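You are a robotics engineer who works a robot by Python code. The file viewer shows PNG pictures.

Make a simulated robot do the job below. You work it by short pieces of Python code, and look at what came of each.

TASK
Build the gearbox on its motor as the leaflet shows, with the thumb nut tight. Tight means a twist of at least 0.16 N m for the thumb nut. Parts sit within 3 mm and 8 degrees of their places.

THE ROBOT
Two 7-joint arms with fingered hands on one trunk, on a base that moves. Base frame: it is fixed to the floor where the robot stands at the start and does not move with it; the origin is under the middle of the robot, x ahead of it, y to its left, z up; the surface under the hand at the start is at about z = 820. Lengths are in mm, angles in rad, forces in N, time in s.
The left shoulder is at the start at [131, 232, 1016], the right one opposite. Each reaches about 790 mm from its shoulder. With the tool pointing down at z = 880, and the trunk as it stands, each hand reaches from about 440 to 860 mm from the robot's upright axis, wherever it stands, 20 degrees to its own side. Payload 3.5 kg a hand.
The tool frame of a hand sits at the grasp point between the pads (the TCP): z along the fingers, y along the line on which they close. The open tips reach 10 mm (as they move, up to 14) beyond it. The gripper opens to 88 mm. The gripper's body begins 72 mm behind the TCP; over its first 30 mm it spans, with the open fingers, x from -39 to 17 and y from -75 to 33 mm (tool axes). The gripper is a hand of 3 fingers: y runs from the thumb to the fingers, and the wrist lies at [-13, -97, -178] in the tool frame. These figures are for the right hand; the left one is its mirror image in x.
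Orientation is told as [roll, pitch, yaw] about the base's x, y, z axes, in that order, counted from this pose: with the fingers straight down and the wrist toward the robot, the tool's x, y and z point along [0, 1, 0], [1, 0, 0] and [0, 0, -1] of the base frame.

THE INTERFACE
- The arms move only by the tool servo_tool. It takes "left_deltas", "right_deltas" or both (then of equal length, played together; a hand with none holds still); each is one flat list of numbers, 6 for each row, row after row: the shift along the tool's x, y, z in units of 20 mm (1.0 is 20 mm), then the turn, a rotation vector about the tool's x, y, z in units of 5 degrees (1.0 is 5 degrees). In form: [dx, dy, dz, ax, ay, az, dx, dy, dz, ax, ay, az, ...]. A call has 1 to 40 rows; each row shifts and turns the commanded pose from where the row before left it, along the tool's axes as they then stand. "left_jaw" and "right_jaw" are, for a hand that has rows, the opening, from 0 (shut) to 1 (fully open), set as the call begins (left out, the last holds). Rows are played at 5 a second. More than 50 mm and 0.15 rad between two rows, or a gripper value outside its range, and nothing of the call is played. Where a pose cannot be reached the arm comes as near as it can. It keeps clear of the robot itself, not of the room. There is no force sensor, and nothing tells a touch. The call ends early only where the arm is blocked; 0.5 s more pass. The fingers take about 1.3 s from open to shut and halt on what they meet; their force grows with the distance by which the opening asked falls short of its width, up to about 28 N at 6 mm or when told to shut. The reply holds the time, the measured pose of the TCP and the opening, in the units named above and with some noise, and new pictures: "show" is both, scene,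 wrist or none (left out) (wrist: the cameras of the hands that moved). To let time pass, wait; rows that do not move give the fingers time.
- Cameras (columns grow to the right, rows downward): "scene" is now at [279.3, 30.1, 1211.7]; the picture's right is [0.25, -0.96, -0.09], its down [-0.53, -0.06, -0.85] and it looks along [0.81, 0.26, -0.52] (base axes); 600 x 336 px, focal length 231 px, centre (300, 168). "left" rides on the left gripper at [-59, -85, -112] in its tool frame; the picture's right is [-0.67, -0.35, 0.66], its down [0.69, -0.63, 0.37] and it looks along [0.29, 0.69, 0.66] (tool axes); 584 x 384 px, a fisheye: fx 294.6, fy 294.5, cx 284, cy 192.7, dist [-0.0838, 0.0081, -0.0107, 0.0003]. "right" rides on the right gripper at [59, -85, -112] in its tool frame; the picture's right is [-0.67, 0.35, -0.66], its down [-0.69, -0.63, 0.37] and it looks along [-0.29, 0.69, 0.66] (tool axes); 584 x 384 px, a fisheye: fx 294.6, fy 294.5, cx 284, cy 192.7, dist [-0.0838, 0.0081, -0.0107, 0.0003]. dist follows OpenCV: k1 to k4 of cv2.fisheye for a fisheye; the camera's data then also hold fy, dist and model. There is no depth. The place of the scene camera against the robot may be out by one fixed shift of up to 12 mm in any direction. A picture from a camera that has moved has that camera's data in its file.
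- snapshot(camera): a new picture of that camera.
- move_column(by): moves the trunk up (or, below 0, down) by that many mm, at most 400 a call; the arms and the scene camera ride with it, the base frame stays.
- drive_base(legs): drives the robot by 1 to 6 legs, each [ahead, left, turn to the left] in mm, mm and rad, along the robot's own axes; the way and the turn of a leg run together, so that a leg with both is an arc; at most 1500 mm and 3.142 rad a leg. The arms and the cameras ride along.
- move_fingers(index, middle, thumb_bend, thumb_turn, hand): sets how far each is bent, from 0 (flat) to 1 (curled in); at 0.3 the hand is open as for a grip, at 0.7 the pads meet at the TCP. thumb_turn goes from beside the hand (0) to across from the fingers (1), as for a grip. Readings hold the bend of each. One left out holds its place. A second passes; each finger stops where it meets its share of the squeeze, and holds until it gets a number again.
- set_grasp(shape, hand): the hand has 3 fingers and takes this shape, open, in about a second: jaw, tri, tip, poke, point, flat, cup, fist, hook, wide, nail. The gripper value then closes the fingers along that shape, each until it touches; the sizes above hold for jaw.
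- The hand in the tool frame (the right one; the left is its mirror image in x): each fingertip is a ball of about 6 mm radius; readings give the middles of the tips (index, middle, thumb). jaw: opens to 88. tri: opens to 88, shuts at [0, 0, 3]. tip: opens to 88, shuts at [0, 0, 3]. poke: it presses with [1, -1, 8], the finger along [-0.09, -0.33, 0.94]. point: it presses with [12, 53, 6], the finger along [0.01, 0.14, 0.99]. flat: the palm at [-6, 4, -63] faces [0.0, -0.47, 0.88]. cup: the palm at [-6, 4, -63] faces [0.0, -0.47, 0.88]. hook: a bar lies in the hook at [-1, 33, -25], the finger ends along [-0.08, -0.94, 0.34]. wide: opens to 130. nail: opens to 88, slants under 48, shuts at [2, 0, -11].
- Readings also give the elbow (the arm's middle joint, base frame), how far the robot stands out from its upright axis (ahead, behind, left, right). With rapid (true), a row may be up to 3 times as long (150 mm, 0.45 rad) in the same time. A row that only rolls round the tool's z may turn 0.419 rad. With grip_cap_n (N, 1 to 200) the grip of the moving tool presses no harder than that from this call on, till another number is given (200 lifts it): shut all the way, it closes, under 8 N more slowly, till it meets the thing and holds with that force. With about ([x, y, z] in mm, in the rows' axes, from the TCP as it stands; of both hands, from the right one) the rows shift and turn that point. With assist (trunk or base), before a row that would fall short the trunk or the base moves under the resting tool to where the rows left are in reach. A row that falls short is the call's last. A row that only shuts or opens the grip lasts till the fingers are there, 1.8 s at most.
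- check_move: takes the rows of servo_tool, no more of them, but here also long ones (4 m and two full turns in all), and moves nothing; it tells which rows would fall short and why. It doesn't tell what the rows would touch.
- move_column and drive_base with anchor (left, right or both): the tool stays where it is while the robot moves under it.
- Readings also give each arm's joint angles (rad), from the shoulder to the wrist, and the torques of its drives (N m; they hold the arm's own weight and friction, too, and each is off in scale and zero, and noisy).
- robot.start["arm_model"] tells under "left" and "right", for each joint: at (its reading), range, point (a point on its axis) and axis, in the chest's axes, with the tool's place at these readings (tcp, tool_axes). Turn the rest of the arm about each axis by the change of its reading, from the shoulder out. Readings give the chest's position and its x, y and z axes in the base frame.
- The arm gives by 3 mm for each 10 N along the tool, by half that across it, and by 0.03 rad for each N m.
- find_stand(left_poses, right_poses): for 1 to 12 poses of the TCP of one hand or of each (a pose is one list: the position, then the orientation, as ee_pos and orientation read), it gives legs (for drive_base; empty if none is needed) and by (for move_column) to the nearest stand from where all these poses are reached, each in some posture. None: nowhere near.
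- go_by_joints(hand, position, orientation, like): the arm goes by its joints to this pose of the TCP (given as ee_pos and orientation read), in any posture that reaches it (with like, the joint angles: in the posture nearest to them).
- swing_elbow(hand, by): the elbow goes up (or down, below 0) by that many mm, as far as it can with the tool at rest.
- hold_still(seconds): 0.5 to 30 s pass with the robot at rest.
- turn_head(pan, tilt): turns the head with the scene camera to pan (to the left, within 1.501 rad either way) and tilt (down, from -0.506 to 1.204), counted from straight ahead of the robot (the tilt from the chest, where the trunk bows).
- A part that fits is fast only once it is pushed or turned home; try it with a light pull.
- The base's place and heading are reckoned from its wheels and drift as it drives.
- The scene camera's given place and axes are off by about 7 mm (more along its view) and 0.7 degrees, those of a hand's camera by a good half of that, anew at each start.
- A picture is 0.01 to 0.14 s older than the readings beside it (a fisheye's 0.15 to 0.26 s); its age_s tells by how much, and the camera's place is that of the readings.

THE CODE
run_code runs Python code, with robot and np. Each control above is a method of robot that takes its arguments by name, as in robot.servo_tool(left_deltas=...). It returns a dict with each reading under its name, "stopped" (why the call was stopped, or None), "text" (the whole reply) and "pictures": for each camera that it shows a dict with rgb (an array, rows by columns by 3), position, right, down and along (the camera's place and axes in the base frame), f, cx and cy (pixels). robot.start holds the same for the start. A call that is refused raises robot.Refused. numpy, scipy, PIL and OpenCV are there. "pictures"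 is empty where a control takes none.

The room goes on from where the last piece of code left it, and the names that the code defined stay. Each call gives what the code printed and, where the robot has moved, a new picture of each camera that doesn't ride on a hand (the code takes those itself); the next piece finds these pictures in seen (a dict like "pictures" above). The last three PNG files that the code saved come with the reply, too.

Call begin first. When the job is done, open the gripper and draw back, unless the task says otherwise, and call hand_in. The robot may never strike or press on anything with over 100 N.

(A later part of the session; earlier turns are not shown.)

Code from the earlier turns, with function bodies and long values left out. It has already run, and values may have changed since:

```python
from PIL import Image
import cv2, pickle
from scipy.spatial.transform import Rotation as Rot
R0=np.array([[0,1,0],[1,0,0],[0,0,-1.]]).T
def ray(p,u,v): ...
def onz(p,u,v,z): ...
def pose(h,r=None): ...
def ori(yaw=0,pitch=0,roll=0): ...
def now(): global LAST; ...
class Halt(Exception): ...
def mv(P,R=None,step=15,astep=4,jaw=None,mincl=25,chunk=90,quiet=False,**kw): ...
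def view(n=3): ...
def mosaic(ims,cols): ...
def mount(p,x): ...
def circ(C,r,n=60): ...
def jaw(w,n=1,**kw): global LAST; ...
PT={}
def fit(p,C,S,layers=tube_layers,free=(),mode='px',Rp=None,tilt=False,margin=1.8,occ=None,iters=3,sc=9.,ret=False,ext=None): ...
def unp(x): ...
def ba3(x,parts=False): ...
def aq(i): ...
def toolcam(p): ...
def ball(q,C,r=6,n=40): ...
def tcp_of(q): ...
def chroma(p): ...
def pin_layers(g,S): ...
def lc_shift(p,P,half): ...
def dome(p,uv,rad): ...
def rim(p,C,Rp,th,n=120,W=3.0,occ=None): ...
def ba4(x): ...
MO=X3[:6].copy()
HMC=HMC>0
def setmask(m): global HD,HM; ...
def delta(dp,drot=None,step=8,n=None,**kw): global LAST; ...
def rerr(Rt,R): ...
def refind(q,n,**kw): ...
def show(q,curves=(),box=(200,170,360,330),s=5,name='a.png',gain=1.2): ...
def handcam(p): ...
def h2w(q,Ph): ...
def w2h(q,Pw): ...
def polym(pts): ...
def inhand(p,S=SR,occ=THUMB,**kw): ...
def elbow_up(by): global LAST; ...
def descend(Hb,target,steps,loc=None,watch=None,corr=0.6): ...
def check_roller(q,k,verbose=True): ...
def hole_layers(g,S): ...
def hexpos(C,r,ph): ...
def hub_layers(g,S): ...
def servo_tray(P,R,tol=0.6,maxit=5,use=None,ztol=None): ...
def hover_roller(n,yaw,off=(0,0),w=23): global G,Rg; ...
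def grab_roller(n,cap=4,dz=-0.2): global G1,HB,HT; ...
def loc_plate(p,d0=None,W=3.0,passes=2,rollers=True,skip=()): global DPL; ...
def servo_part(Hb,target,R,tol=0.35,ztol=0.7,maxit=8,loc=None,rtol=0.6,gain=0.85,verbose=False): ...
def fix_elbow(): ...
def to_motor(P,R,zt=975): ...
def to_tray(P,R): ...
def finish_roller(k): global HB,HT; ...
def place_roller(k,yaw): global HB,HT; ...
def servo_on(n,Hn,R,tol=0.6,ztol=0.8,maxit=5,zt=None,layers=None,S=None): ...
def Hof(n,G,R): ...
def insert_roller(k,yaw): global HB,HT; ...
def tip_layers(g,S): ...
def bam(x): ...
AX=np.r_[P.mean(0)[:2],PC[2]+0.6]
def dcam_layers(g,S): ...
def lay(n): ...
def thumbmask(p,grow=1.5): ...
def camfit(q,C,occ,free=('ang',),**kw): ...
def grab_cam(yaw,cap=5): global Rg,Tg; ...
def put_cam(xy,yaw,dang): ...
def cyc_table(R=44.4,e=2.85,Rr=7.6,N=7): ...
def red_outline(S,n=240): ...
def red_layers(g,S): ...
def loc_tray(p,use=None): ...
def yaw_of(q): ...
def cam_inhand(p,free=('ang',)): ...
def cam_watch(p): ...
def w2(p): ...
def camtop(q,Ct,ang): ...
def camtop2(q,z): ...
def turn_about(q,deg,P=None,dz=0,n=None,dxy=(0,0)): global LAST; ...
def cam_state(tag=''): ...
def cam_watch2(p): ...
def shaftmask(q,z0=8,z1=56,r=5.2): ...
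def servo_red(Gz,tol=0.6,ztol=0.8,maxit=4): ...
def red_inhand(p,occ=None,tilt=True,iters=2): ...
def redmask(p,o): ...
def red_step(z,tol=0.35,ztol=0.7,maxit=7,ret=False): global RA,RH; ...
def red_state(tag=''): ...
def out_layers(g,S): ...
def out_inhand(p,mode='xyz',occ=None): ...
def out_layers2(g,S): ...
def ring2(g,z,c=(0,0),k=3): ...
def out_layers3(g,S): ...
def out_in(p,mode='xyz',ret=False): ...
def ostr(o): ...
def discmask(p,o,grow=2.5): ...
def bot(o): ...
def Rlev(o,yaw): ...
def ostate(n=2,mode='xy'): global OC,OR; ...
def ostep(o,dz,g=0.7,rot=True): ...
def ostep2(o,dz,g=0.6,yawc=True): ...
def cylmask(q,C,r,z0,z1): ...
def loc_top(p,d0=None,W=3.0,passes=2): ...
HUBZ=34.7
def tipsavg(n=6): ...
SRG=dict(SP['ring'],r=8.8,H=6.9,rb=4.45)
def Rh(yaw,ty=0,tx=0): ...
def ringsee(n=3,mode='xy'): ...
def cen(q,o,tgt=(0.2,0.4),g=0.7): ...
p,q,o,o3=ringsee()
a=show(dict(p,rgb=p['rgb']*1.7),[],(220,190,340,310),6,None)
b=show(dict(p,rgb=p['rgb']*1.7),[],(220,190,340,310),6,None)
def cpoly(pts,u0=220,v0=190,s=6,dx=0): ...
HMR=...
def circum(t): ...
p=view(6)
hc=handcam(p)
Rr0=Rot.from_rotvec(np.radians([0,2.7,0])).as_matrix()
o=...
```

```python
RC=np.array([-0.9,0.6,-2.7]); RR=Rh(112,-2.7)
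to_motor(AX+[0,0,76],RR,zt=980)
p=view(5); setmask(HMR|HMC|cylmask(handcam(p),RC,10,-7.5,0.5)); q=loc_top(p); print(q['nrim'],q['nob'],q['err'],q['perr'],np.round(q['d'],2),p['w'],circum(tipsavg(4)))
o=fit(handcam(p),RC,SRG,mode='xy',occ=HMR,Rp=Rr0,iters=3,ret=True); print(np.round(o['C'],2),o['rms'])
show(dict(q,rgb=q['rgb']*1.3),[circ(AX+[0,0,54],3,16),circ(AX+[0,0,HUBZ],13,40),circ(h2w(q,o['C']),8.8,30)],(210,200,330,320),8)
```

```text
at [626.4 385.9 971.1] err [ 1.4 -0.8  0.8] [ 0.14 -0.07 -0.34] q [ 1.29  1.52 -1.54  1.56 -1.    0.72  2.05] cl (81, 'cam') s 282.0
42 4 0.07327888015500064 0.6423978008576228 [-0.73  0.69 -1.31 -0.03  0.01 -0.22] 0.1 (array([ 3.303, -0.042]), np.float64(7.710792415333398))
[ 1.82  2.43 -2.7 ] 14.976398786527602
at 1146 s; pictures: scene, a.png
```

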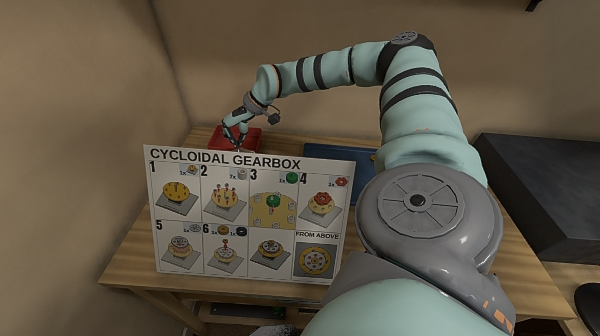

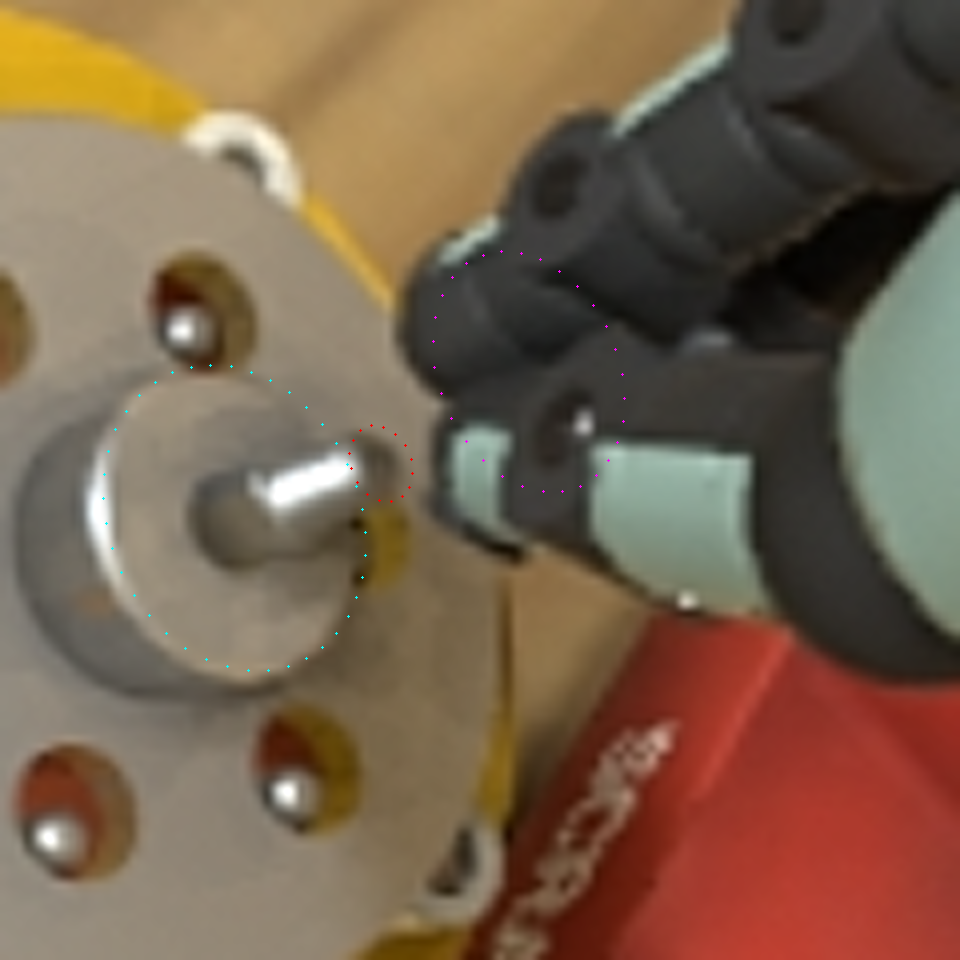

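```python
ims=[]
p=view(3); ims.append(p); 
mv([690,280,985],ori(108),quiet=True); ims.append(view(3))
mv([715,190,950],ori(104),quiet=True); ims.append(view(3))
for k,p in enumerate(ims): Image.fromarray(np.clip(p['rgb']*1.3,0,255).astype(np.uint8)).resize((1168,768),Image.BICUBIC).save('abc'[k]+'.png')
```

```text
at 1157 s; pictures: scene, a.png, b.png, c.png
```

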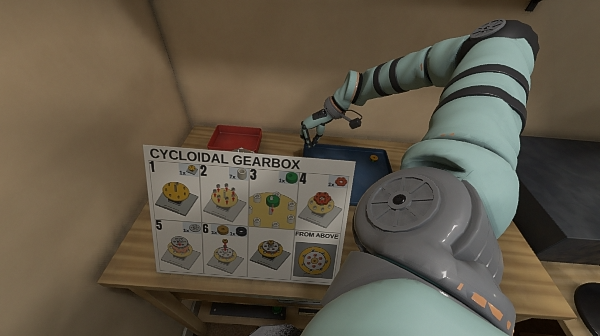

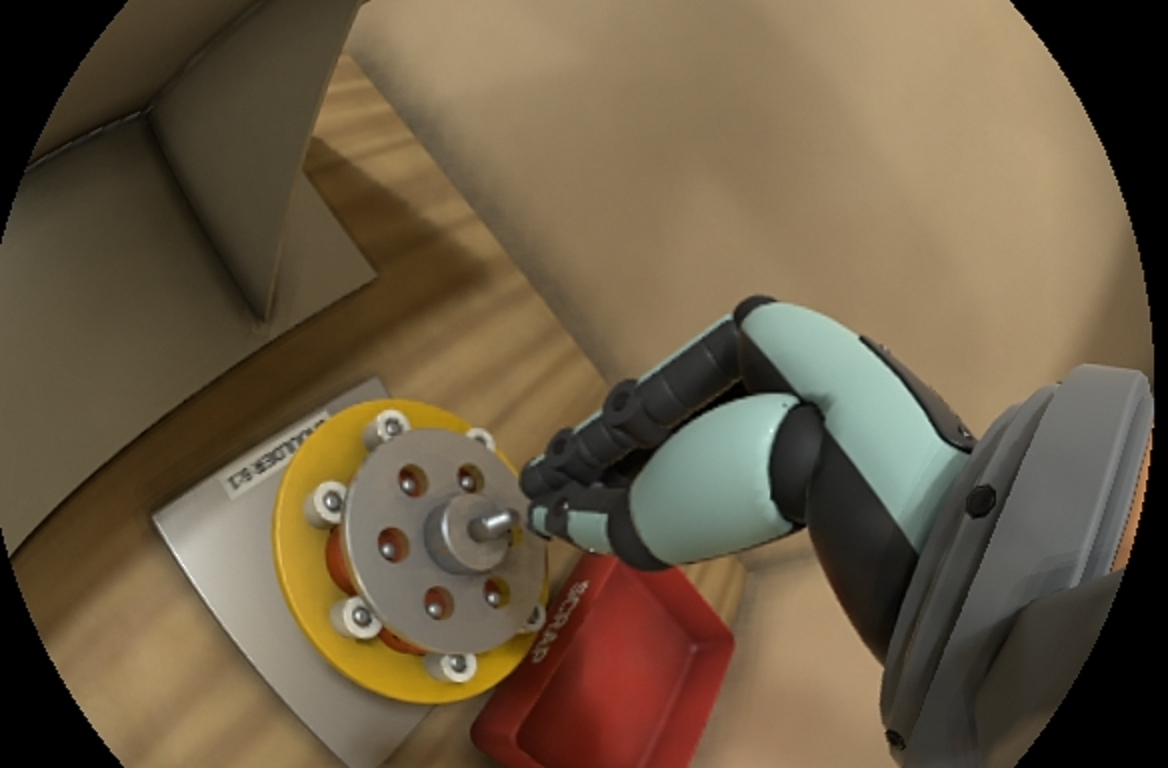

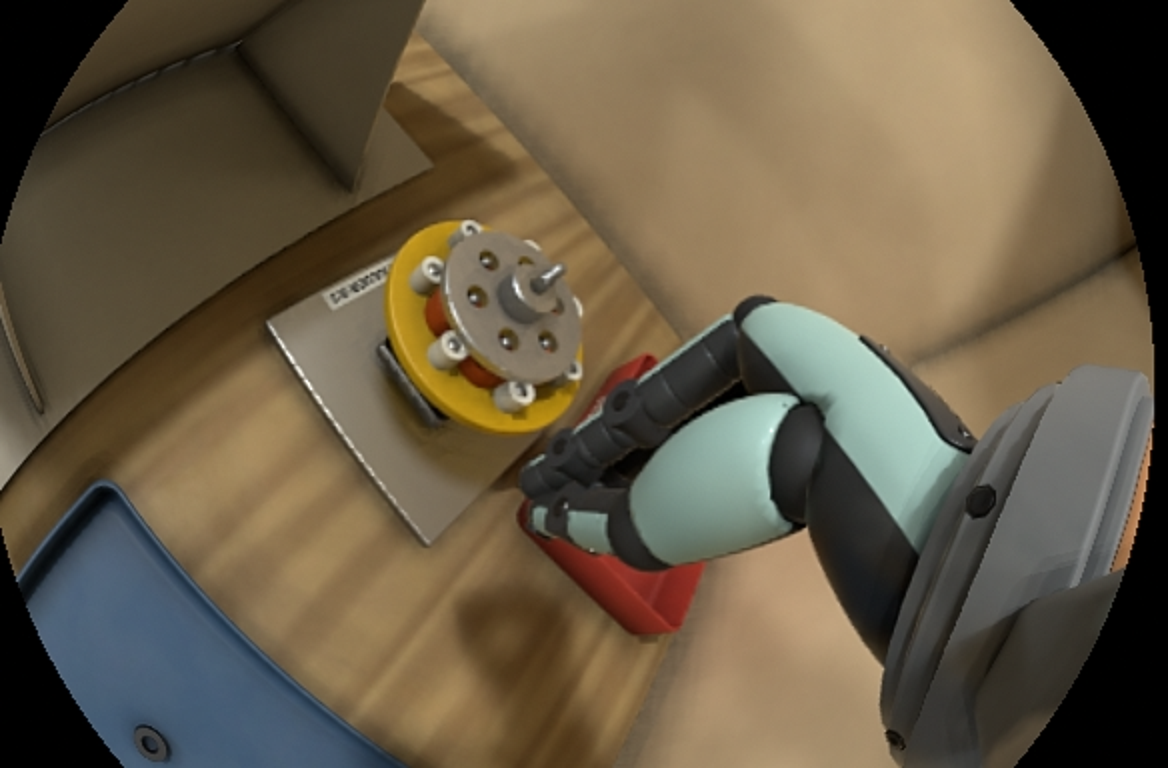

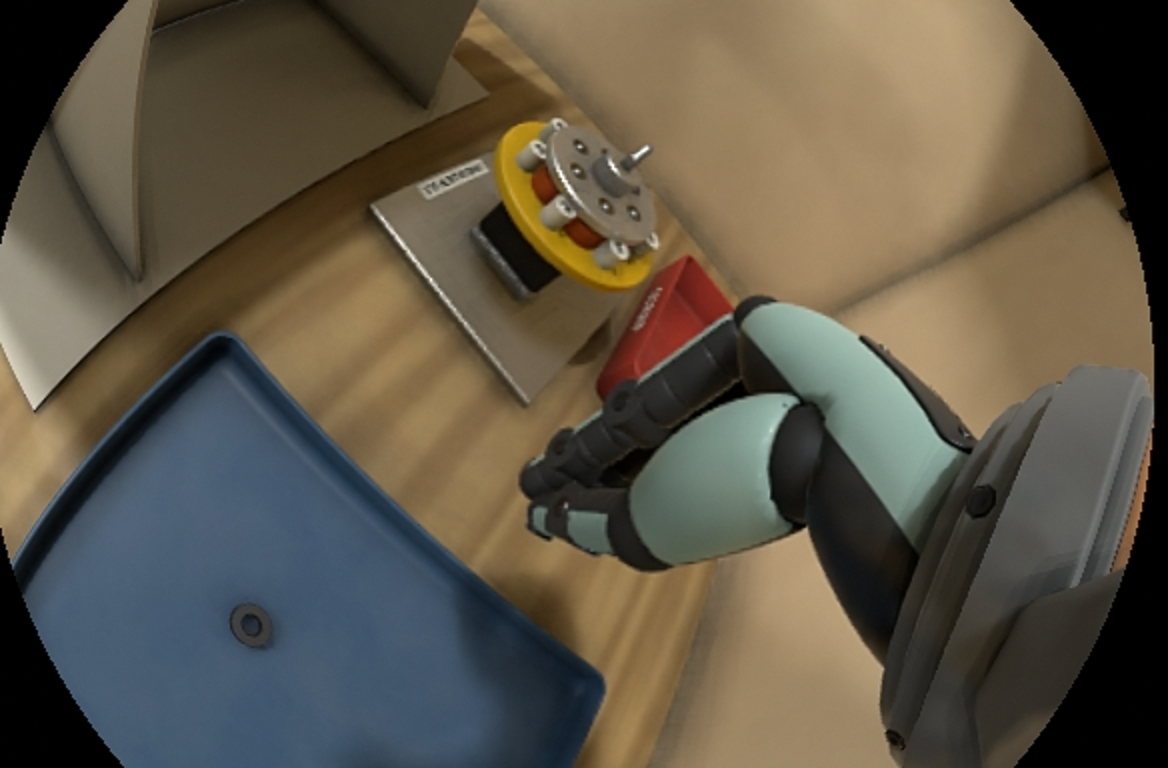

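```python
q=mount(ims[2],MO); P=onz(q,125.3,312.3,831.8); print(P)
o=fit(q,P,SRG,mode='xy',iters=3); print(o['C'],o['rms']); PT['ring']=o['C'].copy()
mv(PT['ring']+[0,0,60],ori(95))
LAST=robot.set_grasp(shape='nail',hand='right'); print(LAST['right_gripper_width'],tipsavg(3))
pics=[]
for w in (40,28,18,8):
    jaw(w,2,grip_cap_n=10); print(w,LAST['right_gripper_width'],tipsavg(5)); p=view(2); pics.append(show(dict(p,rgb=p['rgb']*1.5),[],(200,150,380,330),4,None))
mosaic(pics,2).save('a.png')
```

```text
[699.88  118.996 831.8  ]
[699.991 119.192 831.8  ] 2.90848103346425
at [700.4 118.3 891.4] err [ 0.4 -0.9 -0.4] [ 0.41 -0.08  0.11] q [ 0.84  1.95 -1.74  1.68 -0.01  0.58  1.05] cl (119, 'cam') s 282.0
81.6 [[-0.3, 48.7, 1.5], [-7.7, -4.4, -39.4], [-0.1, -50.8, 1.0]]
40 41.4 [[-0.1, 26.5, -10.7], [-7.7, -4.4, -39.4], [-0.2, -27.2, -10.0]]
28 28.8 [[2.0, 20.1, -11.2], [-8.0, -4.6, -38.7], [0.9, -21.4, -11.4]]
18 18.0 [[1.2, 15.4, -9.4], [-8.4, -2.4, -39.8], [1.9, -16.2, -11.2]]
8 7.7 [[2.7, 9.7, -9.7], [-8.4, -2.5, -39.7], [2.4, -11.2, -11.7]]
at 1185 s; pictures: scene, a.png
```

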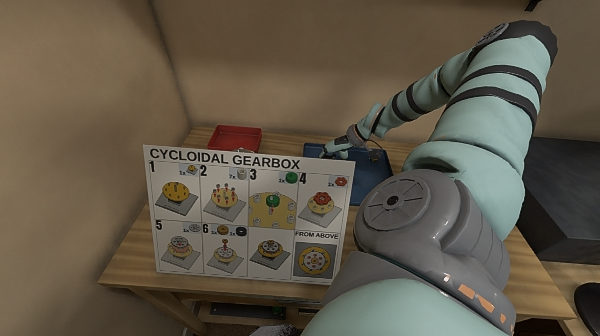

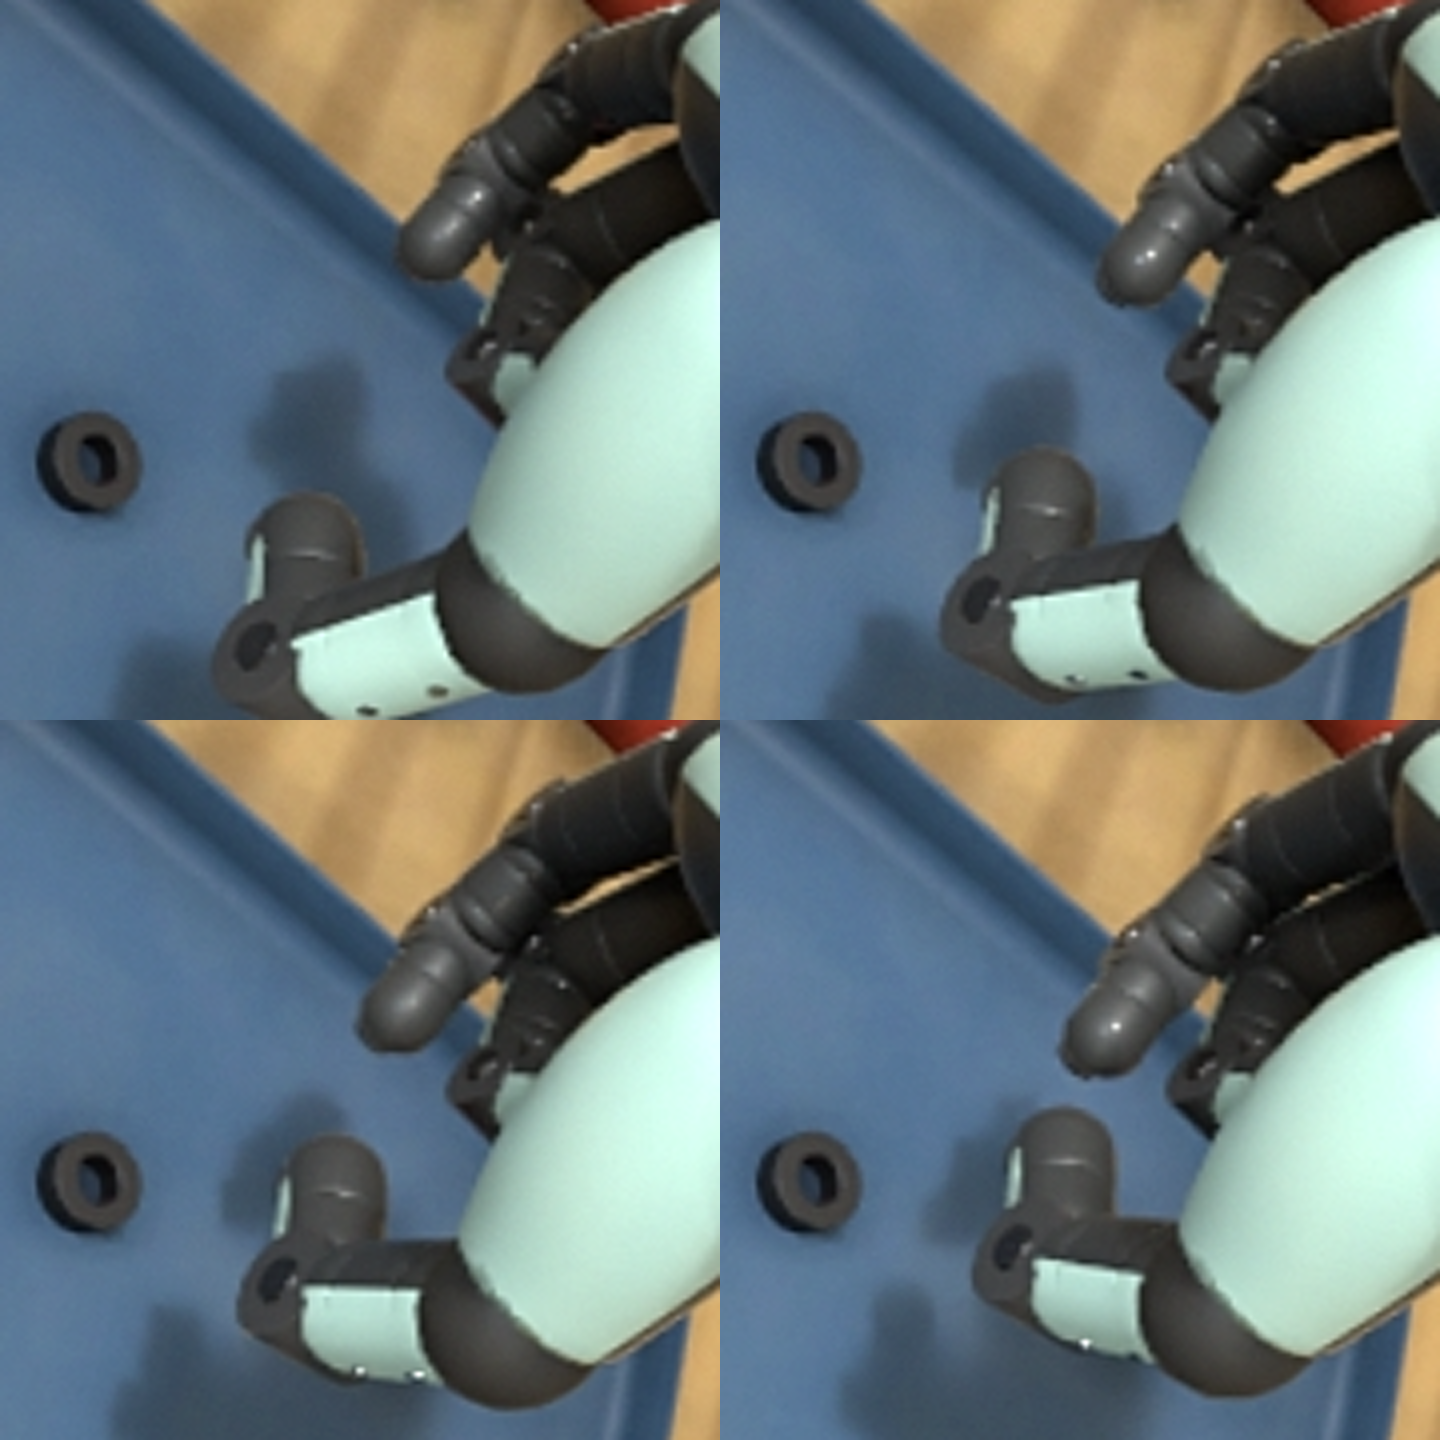

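```python
jaw(29,2); tp=np.array(tipsavg(8)); print(tp)
HMN=cpoly([(978,490),(995,455),(1030,441),(1068,444),(1095,470),(1104,520),(1180,500),(1200,420),(1160,380),(1200,300),(1440,100),(1440,720),(990,720),(932,620),(968,550)],200,150,4,720)|cpoly([(1090,282),(1100,250),(1145,185),(1250,50),(1440,0),(1440,300),(1220,270),(1175,292),(1148,312),(1112,312)],200,150,4,720)
setmask(HMN|polym([(330,150),(584,150),(584,384),(330,384)]))
RN=ori(95); MID=np.array([-0.5,1.6])
def nailgo(z): mv(np.r_[PT['ring'][:2]-(RN@R0.T@np.r_[MID,0])[:2],z],RN,step=6,quiet=True)
nailgo(850); p,q,o,o3=ringsee(); PT['ring']=o['C'].copy(); nailgo(836); p,q,o,o3=ringsee()
e=cen(q,o,MID); delta([e[0],e[1],-6],step=2); p,q,o,o3=ringsee()
show(dict(q,rgb=q['rgb']*1.7),[circ(o['C'],8.8,30)],(230,180,350,300),7)
```

```text
[[  1.2  21.5 -10.6]
 [ -8.4  -2.5 -39.7]
 [  0.8 -20.1 -10.6]]
tcp [701.1 121.6 850.2] ring-hand xy [ -0.59   2.91 -19.22] xyz [  0.2    2.35 -20.57] rms 3.0 tq [ 4.2 11.4 -1.   0.1  0.3] tipz [-10.6 -39.7 -10.6]
tcp [700.6 119.  836. ] ring-hand xy [ 1.1   1.31 -5.36] xyz [ 1.57  0.97 -6.06] rms 3.0 tq [ 4.1 11.5 -1.2  0.1  0.3] tipz [-10.6 -39.7 -10.6]
tcp [700.6 121.3 830.3] ring-hand xy [-0.64  2.38  1.31] xyz [0.11 1.87 0.23] rms 3.5 tq [ 4.5 11.8 -1.2  0.1  0.3] tipz [-10.6 -39.7 -10.6]
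at 1200 s; pictures: scene, a.png
```

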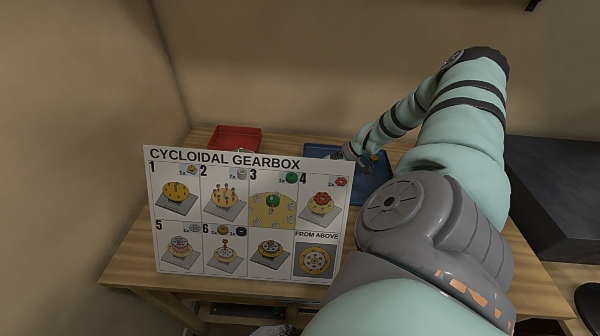

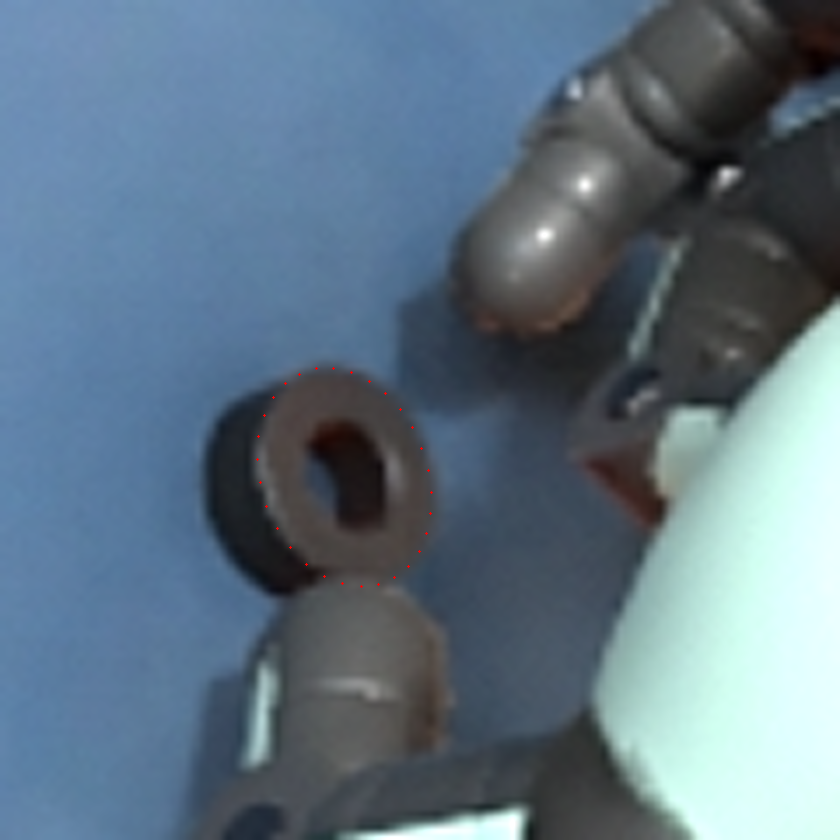

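```python
def balls(p,tp,idx=(0,2),r=6):
    hc=handcam(p); out=[]
    for k in idx:
        c=R0@np.array(tp[k]); l=c-hc['position']; l/=np.linalg.norm(l); e1=np.cross(l,[0,0,1]); e1/=np.linalg.norm(e1); e2=np.cross(l,e1); a=np.linspace(0,2*np.pi,30)
        out.append(c+r*(np.cos(a)[:,None]*e1+np.sin(a)[:,None]*e2))
    return out
MID=np.array([0.3,1.1])
for dz in (3,2.5,1.5,1.2,1.2):
    e=cen(q,o3,MID,0.5); delta([e[0],e[1],-dz],step=1.5); p,q,o,o3=ringsee()
    if LAST['right_joint torques'][1]<10.8: break
hc=handcam(p); show(dict(hc,rgb=hc['rgb']*1.7),balls(p,tp),(230,180,350,300),7)
```

```text
tcp [699.  120.5 827.7] ring-hand xy [-1.31  2.38  5.1 ] xyz [-0.01  1.51  3.3 ] rms 3.6 tq [ 5.2 12.2 -0.6  0.1  0.3] tipz [-10.6 -39.7 -10.6]
tcp [700.3 119.5 824.2] ring-hand xy [-0.1   1.98  6.37] xyz [0.98 1.27 4.91] rms 3.5 tq [ 4.2 11.7 -1.   0.1  0.3] tipz [-10.6 -39.7 -10.6]
tcp [699.1 120.8 823.4] ring-hand xy [-1.91  2.06  9.29] xyz [-0.61  1.19  7.56] rms 3.5 tq [ 4.7 12.2 -1.3  0.1  0.3] tipz [-10.6 -39.7 -10.6]
tcp [700.1 120.7 823. ] ring-hand xy [-1.34  2.24 10.72] xyz [0.71 0.87 8.02] rms 4.0 tq [ 4.5 12.2 -1.2  0.1  0.3] tipz [-10.6 -39.7 -10.6]
tcp [700.2 121.4 821.5] ring-hand xy [-1.24  2.43 10.84] xyz [0.69 1.14 8.28] rms 3.8 tq [ 4.6 12.1 -1.1  0.1  0.3] tipz [-10.6 -39.7 -10.6]
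at 1212 s; pictures: scene, a.png
```

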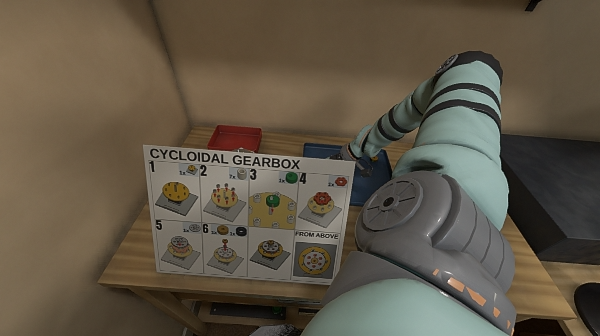

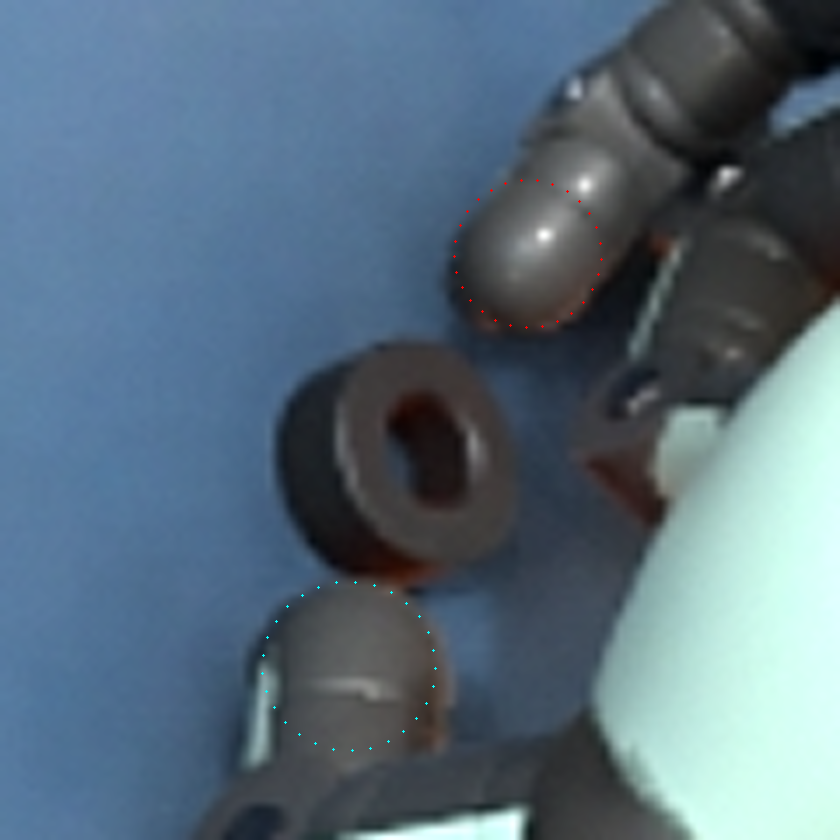

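```python
def tq(n=6):
    T=[]
    for i in range(n): now(); T.append(LAST['right_joint torques'])
    return np.round(np.mean(T,0),2)
t0=tq(); print(t0)
for dz in (1.0,1.0,1.0,1.0):
    delta([0,0,-dz],step=1.5); p,q,o,o3=ringsee(); t=tq(4); print('    dtq',np.round(t-t0,2))
    if t[1]-t0[1]<-0.9: break
hc=handcam(p); show(dict(hc,rgb=hc['rgb']*1.7),balls(p,tp),(230,180,350,300),7)
```

```text
[ 4.67 12.11  3.05 -1.11  0.1   0.28 -0.02]
tcp [701.  119.9 819.8] ring-hand xy [ 0.34  1.75 11.12] xyz [ 0.6   1.58 10.78] rms 4.1 tq [ 5.  12.4 -0.8 -0.   0.2] tipz [-10.7 -39.7 -10.6]
    dtq [-0.09 -0.03 -0.35  0.03 -0.05 -0.06  0.01]
tcp [700.8 119.9 819.7] ring-hand xy [-0.02  1.84 11.55] xyz [ 0.67  1.37 10.66] rms 3.8 tq [ 3.7 11.3 -1.   0.1  0.2] tipz [-10.4 -39.7 -10.6]
    dtq [-0.49 -0.72 -0.47  0.15 -0.1  -0.16 -0.05]
tcp [700.6 120.  819.8] ring-hand xy [-0.7   2.03 12.3 ] xyz [ 0.74  1.08 10.42] rms 4.1 tq [ 3.5  9.6 -0.3 -0.2 -0. ] tipz [-11.  -39.7 -11.4]
    dtq [-1.45 -2.52 -1.69  0.68 -0.33 -0.33 -0.05]
at 1229 s; pictures: scene, a.png
```

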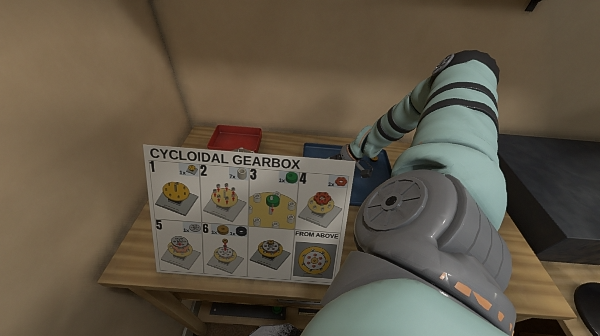

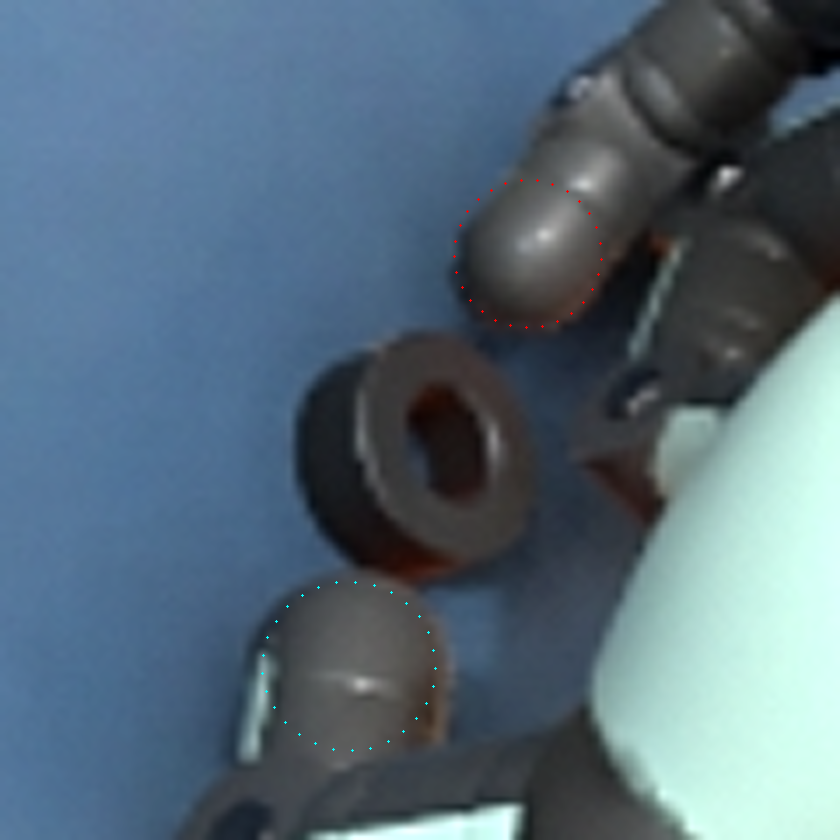

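```python
print(jaw(0,1,grip_cap_n=5),tipsavg(2)); p=view(2); a=show(dict(p,rgb=p['rgb']*1.7),[],(230,180,350,300),6,None)
print(tq(2)-t0)
delta([0,0,8],step=8); p=view(3); print(p['w'],tipsavg(3)); b=show(dict(p,rgb=p['rgb']*1.7),[],(230,180,350,300),6,None)
mosaic([a,b],2).save('a.png')
```

```text
15.3 [[3.0, 10.5, -10.4], [-6.8, -2.6, -46.8], [2.1, -14.7, -11.9]]
[-1.37 -1.73 -1.23  0.21 -0.21 -0.25 -0.04]
13.4 [[3.0, 11.4, -10.0], [-6.5, -1.0, -47.3], [3.4, -15.0, -11.3]]
at 1239 s; pictures: scene, a.png
```

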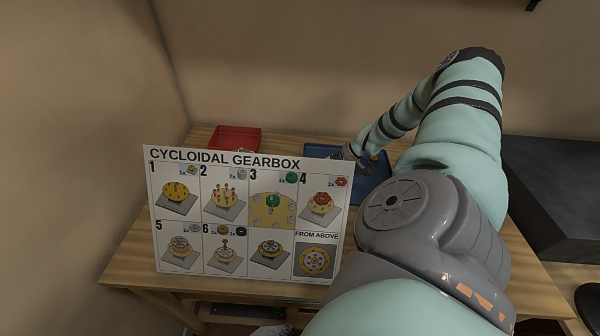

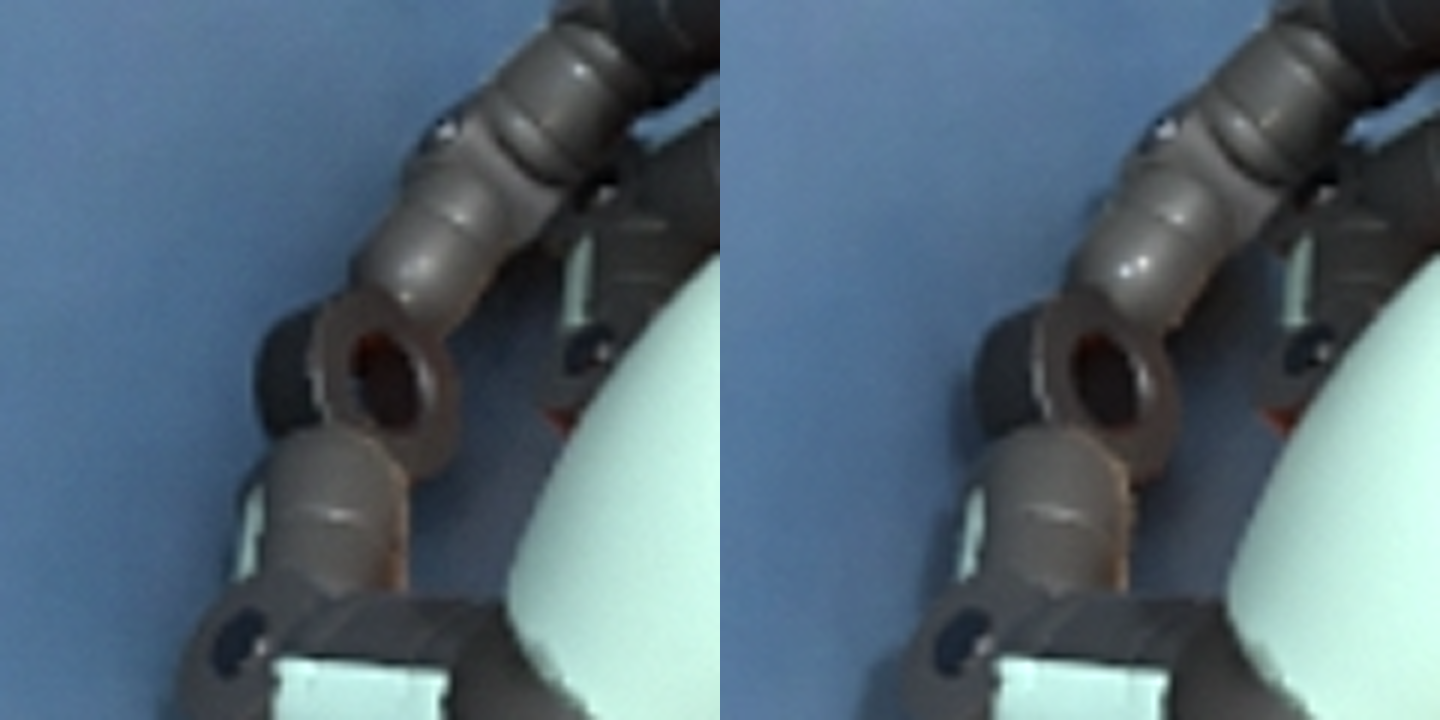

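```python
HMN2=cpoly([(962,470),(985,445),(1010,425),(1050,418),(1085,425),(1115,450),(1135,490),(1140,595),(1230,590),(1240,470),(1255,400),(1440,100),(1440,720),(890,720),(950,570)],230,180,6,720)|cpoly([(1060,290),(1075,250),(1130,160),(1270,0),(1440,0),(1440,300),(1230,260),(1190,335),(1172,345),(1148,325),(1115,300),(1090,280)],230,180,6,720)
RC=np.array([-1.5,2.5,11.0]); RRh=np.eye(3)
def ring_in(p,mode='xy',tilt=True,ret=False):
    o=fit(handcam(p),RC,SRG,mode=mode,occ=HMN2,Rp=RRh,tilt=tilt,iters=3,ret=ret); o['s']='C %s tilt %s rms %.1f w %.1f'%(np.round(o['C'],2),np.round(np.degrees(Rot.from_matrix(o['R']).as_rotvec())[:2],1),o['rms'],p['w']); return o
pics=[]
for k in range(4):
    p=view(3); o=ring_in(p); print(o['s']); pics.append(show(dict(handcam(p),rgb=p['rgb']*1.9),[o['C']+circ([0,0,0],8.8,24)@o['R'].T],(260,210,320,270),7,None))
    if k<3:
        for d in ([25,0,0],[-25,15,0],[0,-15,0]): delta(d,step=12)
mosaic(pics,4).save('a.png')
```

```text
C [-1.07  1.9  11.  ] tilt [1.7 0.6] rms 4.3 w 12.4
C [-1.22  1.89 11.  ] tilt [ 2.5 -0.3] rms 4.4 w 12.4
C [-0.29  1.43 11.  ] tilt [2.2 1. ] rms 4.5 w 13.0
C [-0.22  1.05 11.  ] tilt [2.3 1.8] rms 4.1 w 12.9
at 1254 s; pictures: scene, a.png
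```

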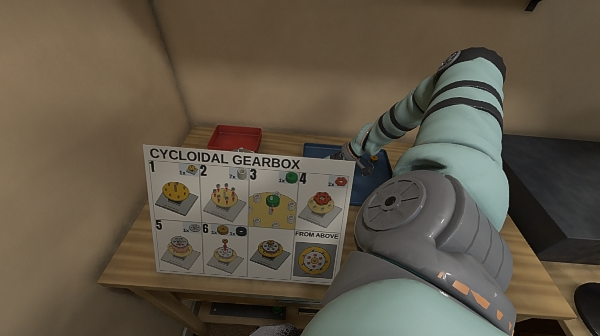

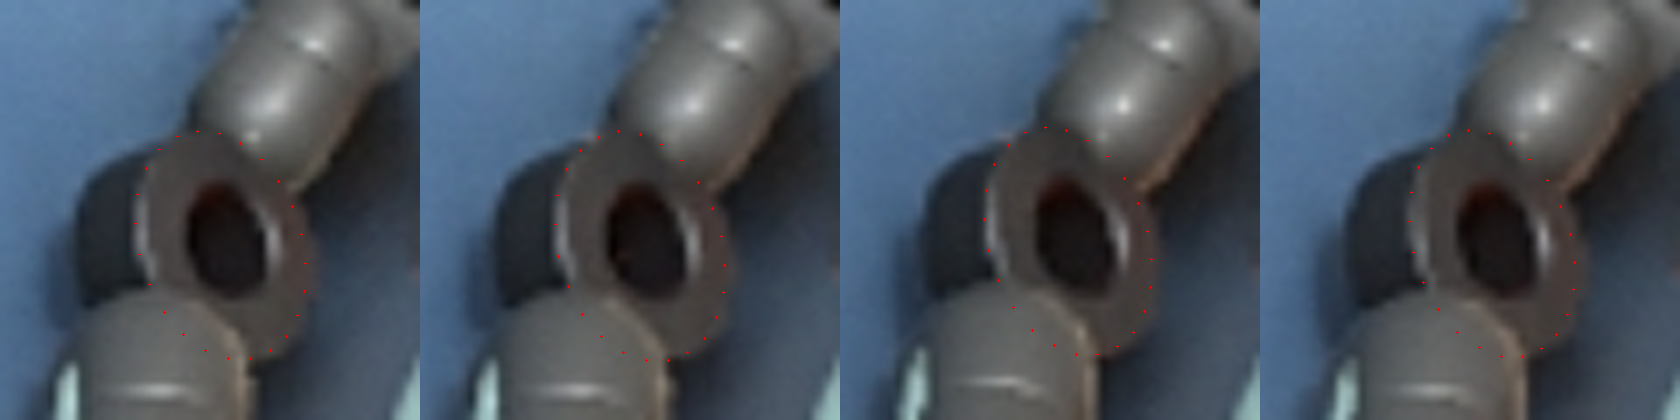

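```python
pics=[]; P0=pose('right',LAST)[0].copy()
for k in range(4):
    mv(P0+[10,10,20],ori(108),quiet=True); mv(P0+[0,0,2],ori(95),quiet=True); LAST=robot.hold_still(seconds=2)
    p=view(3); o=ring_in(p); print(o['s'],tipsavg(1)); pics.append(show(dict(handcam(p),rgb=p['rgb']*1.9),[o['C']+circ([0,0,0],8.8,24)@o['R'].T],(260,210,320,270),7,None))
    if p['w']<10: break
mosaic(pics,4).save('a.png')
```

```text
C [-0.15  1.29 11.  ] tilt [1.8 1.1] rms 4.8 w 13.0 [[3.0, 10.5, -11.1], [-6.5, -1.0, -47.3], [1.8, -15.1, -10.9]]
C [-0.15  1.27 11.  ] tilt [1.8 1.2] rms 4.8 w 13.0 [[3.0, 10.5, -11.1], [-6.5, -1.0, -47.3], [1.3, -14.4, -10.5]]
C [-0.22  1.09 11.  ] tilt [1.8 1.3] rms 4.5 w 13.0 [[3.0, 10.5, -11.1], [-6.5, -1.0, -47.3], [1.5, -15.4, -11.4]]
C [ 0.39  1.27 11.  ] tilt [2.5 3.2] rms 4.7 w 13.0 [[3.1, 11.0, -10.7], [-6.5, -1.0, -47.3], [2.0, -14.5, -11.7]]
at 1282 s; pictures: scene, a.png
```

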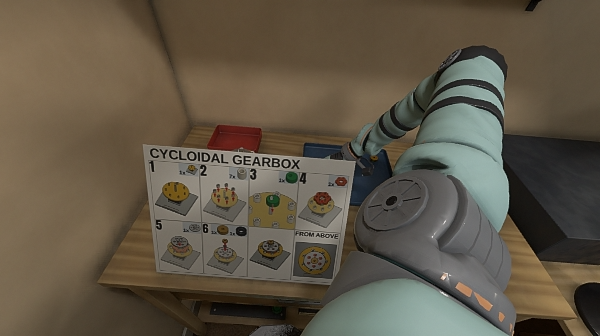

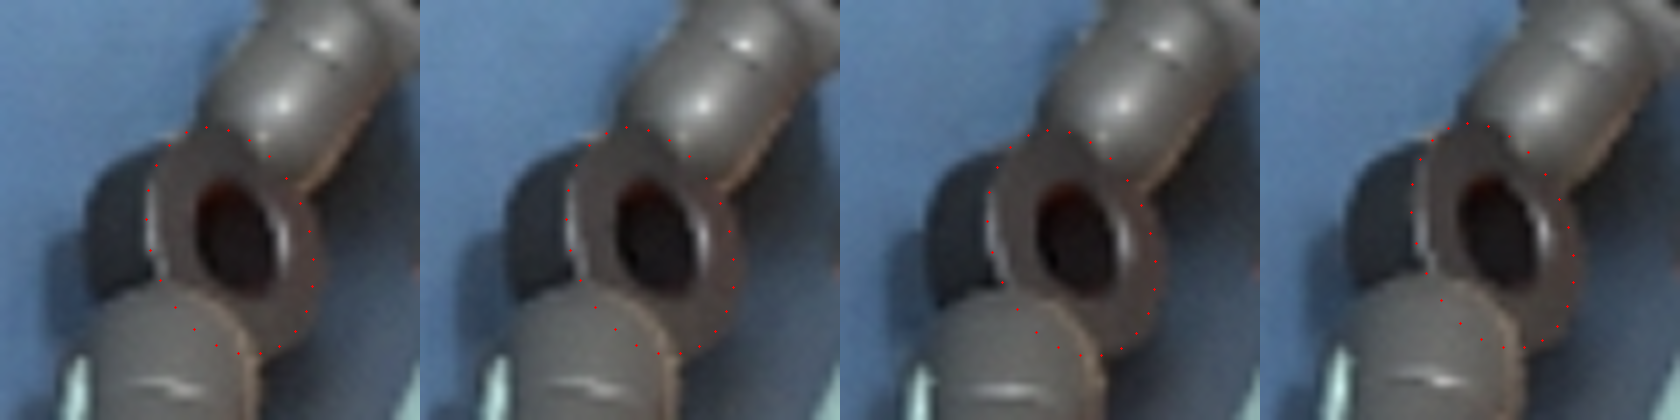

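```python
hc=handcam(p); d=ray(hc,328,242); t=(-7.5-hc['position'][1])/d[1]; print('middle knuckle',hc['position']+t*d)
print(ring_in(p,'xyz')['s'])
def chk():
    if LAST['right_gripper_width']<10: raise Halt('grip lost')
p0,R_=pose('right',LAST); mv([p0[0],p0[1],860],R_,quiet=True); chk()
mv([715,190,900],ori(108),quiet=True); chk(); mv([690,280,965],ori(112),quiet=True); chk(); fix_elbow(); chk(); mv(AX+[0,0,68],ori(112)); chk()
p=view(4); o=ring_in(p); print(o['s']); print(ring_in(p,'xyz')['s'],tipsavg(3))
HMNall=HMN2|polym([(330,150),(584,150),(584,384),(330,384)])|polym([(256,285),(330,270),(330,325),(270,325)])|cylmask(handcam(p),o['C'],10,-8,1)
setmask(HMNall); q=loc_top(p); print(q['nrim'],q['nob'],q['err'],q['perr'],np.round(q['d'],2))
show(dict(q,rgb=q['rgb']*1.3),[circ(AX+[0,0,54],3,16),circ(AX+[0,0,HUBZ],13,40),circ(h2w(q,o['C']),8.8,30)],(210,200,330,320),8)
```

```text
middle knuckle [ 2.865 -7.5   27.236]
C [-0.76  2.01 12.41] tilt [2.3 3.9] rms 4.7 w 13.0
at [624.2 387.2 962.4] err [-0.8  0.5  0.1] [0.05 0.02 0.07] q [ 1.47  1.48 -1.79  1.54 -0.91  0.69  2.02] cl (79, 'cam') s 282.0
C [-0.27  1.   11.  ] tilt [ 0.9 -1.7] rms 7.1 w 13.1
C [-2.66  2.56 13.89] tilt [ 2.5 -0.6] rms 6.8 w 13.1 [[3.1, 11.0, -10.7], [-6.5, -1.0, -47.3], [1.6, -15.0, -10.7]]
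40 4 0.09886608895147919 0.6478010717182201 [-1.48 -0.78  0.13 -0.02  0.08 -0.26]
at 1297 s; pictures: scene, a.png
```

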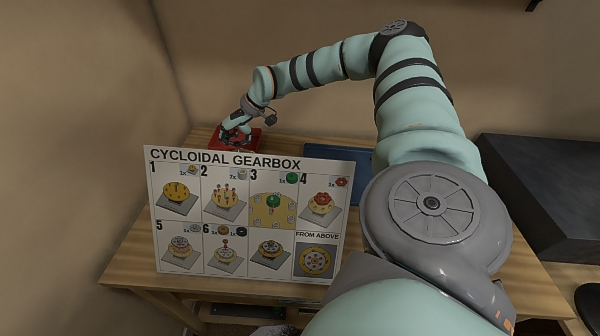

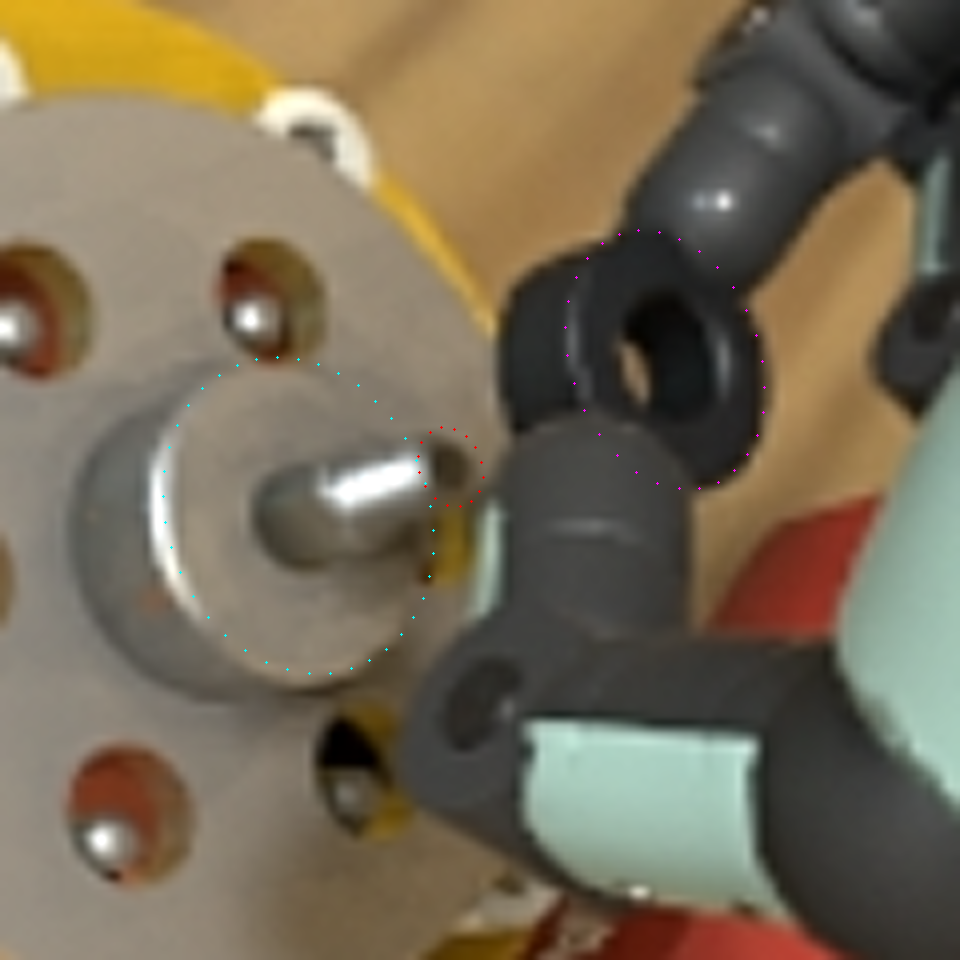

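```python
RC=np.array([-1.9,2.1,13.1])
def rstate(n=2):
    p=view(n); o=ring_in(p,tilt=False); q=loc_top(p); o['b']=h2w(q,o['C']-[0,0,6.9])-AX; o['T']=tcp_of(q)[0]-AX
    print(o['s'],'| bot',np.round(o['b'],2),q['nrim'],q['nob'],'tq',np.round(LAST['right_joint torques'],1)[[0,1,3,4,5]]); return p,o,q
def rstep(o,dz,g=0.75,tgt=(0,0),lim=2.5):
    e=np.clip(np.array(tgt)-o['b'][:2],-lim,lim)*g; delta([e[0],e[1],-dz],step=2)
p,o,q=rstate(); rstep(o,o['b'][2]-63,1.0,lim=5); p,o,q=rstate(); rstep(o,o['b'][2]-58); p,o,q=rstate(); rstep(o,o['b'][2]-56.5); p,o,q=rstate()
show(dict(q,rgb=q['rgb']*1.3),[circ(AX+[0,0,54],3,16),circ(AX+[0,0,HUBZ],13,40),circ(h2w(q,o['C']),8.8,30)],(210,200,330,320),8)
```

```text
C [-1.55  2.41 13.1 ] tilt [0. 0.] rms 7.0 w 13.2 | bot [-3.02 -1.6  74.21] 40 4 tq [11.2  5.  -1.   0.1 -0.1]
C [-1.75  2.28 13.1 ] tilt [0. 0.] rms 7.6 w 13.2 | bot [ 0.78  0.61 61.93] 41 4 tq [11.8  5.8 -1.1  0.2 -0.1]
C [-1.68  2.24 13.1 ] tilt [0. 0.] rms 7.8 w 13.2 | bot [ 0.05  1.12 57.53] 44 4 tq [11.5  5.8 -0.8  0.2 -0. ]
C [-1.69  2.24 13.1 ] tilt [0. 0.] rms 7.1 w 13.2 | bot [ 0.4   0.43 56.73] 45 4 tq [11.6  5.6 -0.8  0.2 -0. ]
at 1307 s; pictures: scene, a.png
```

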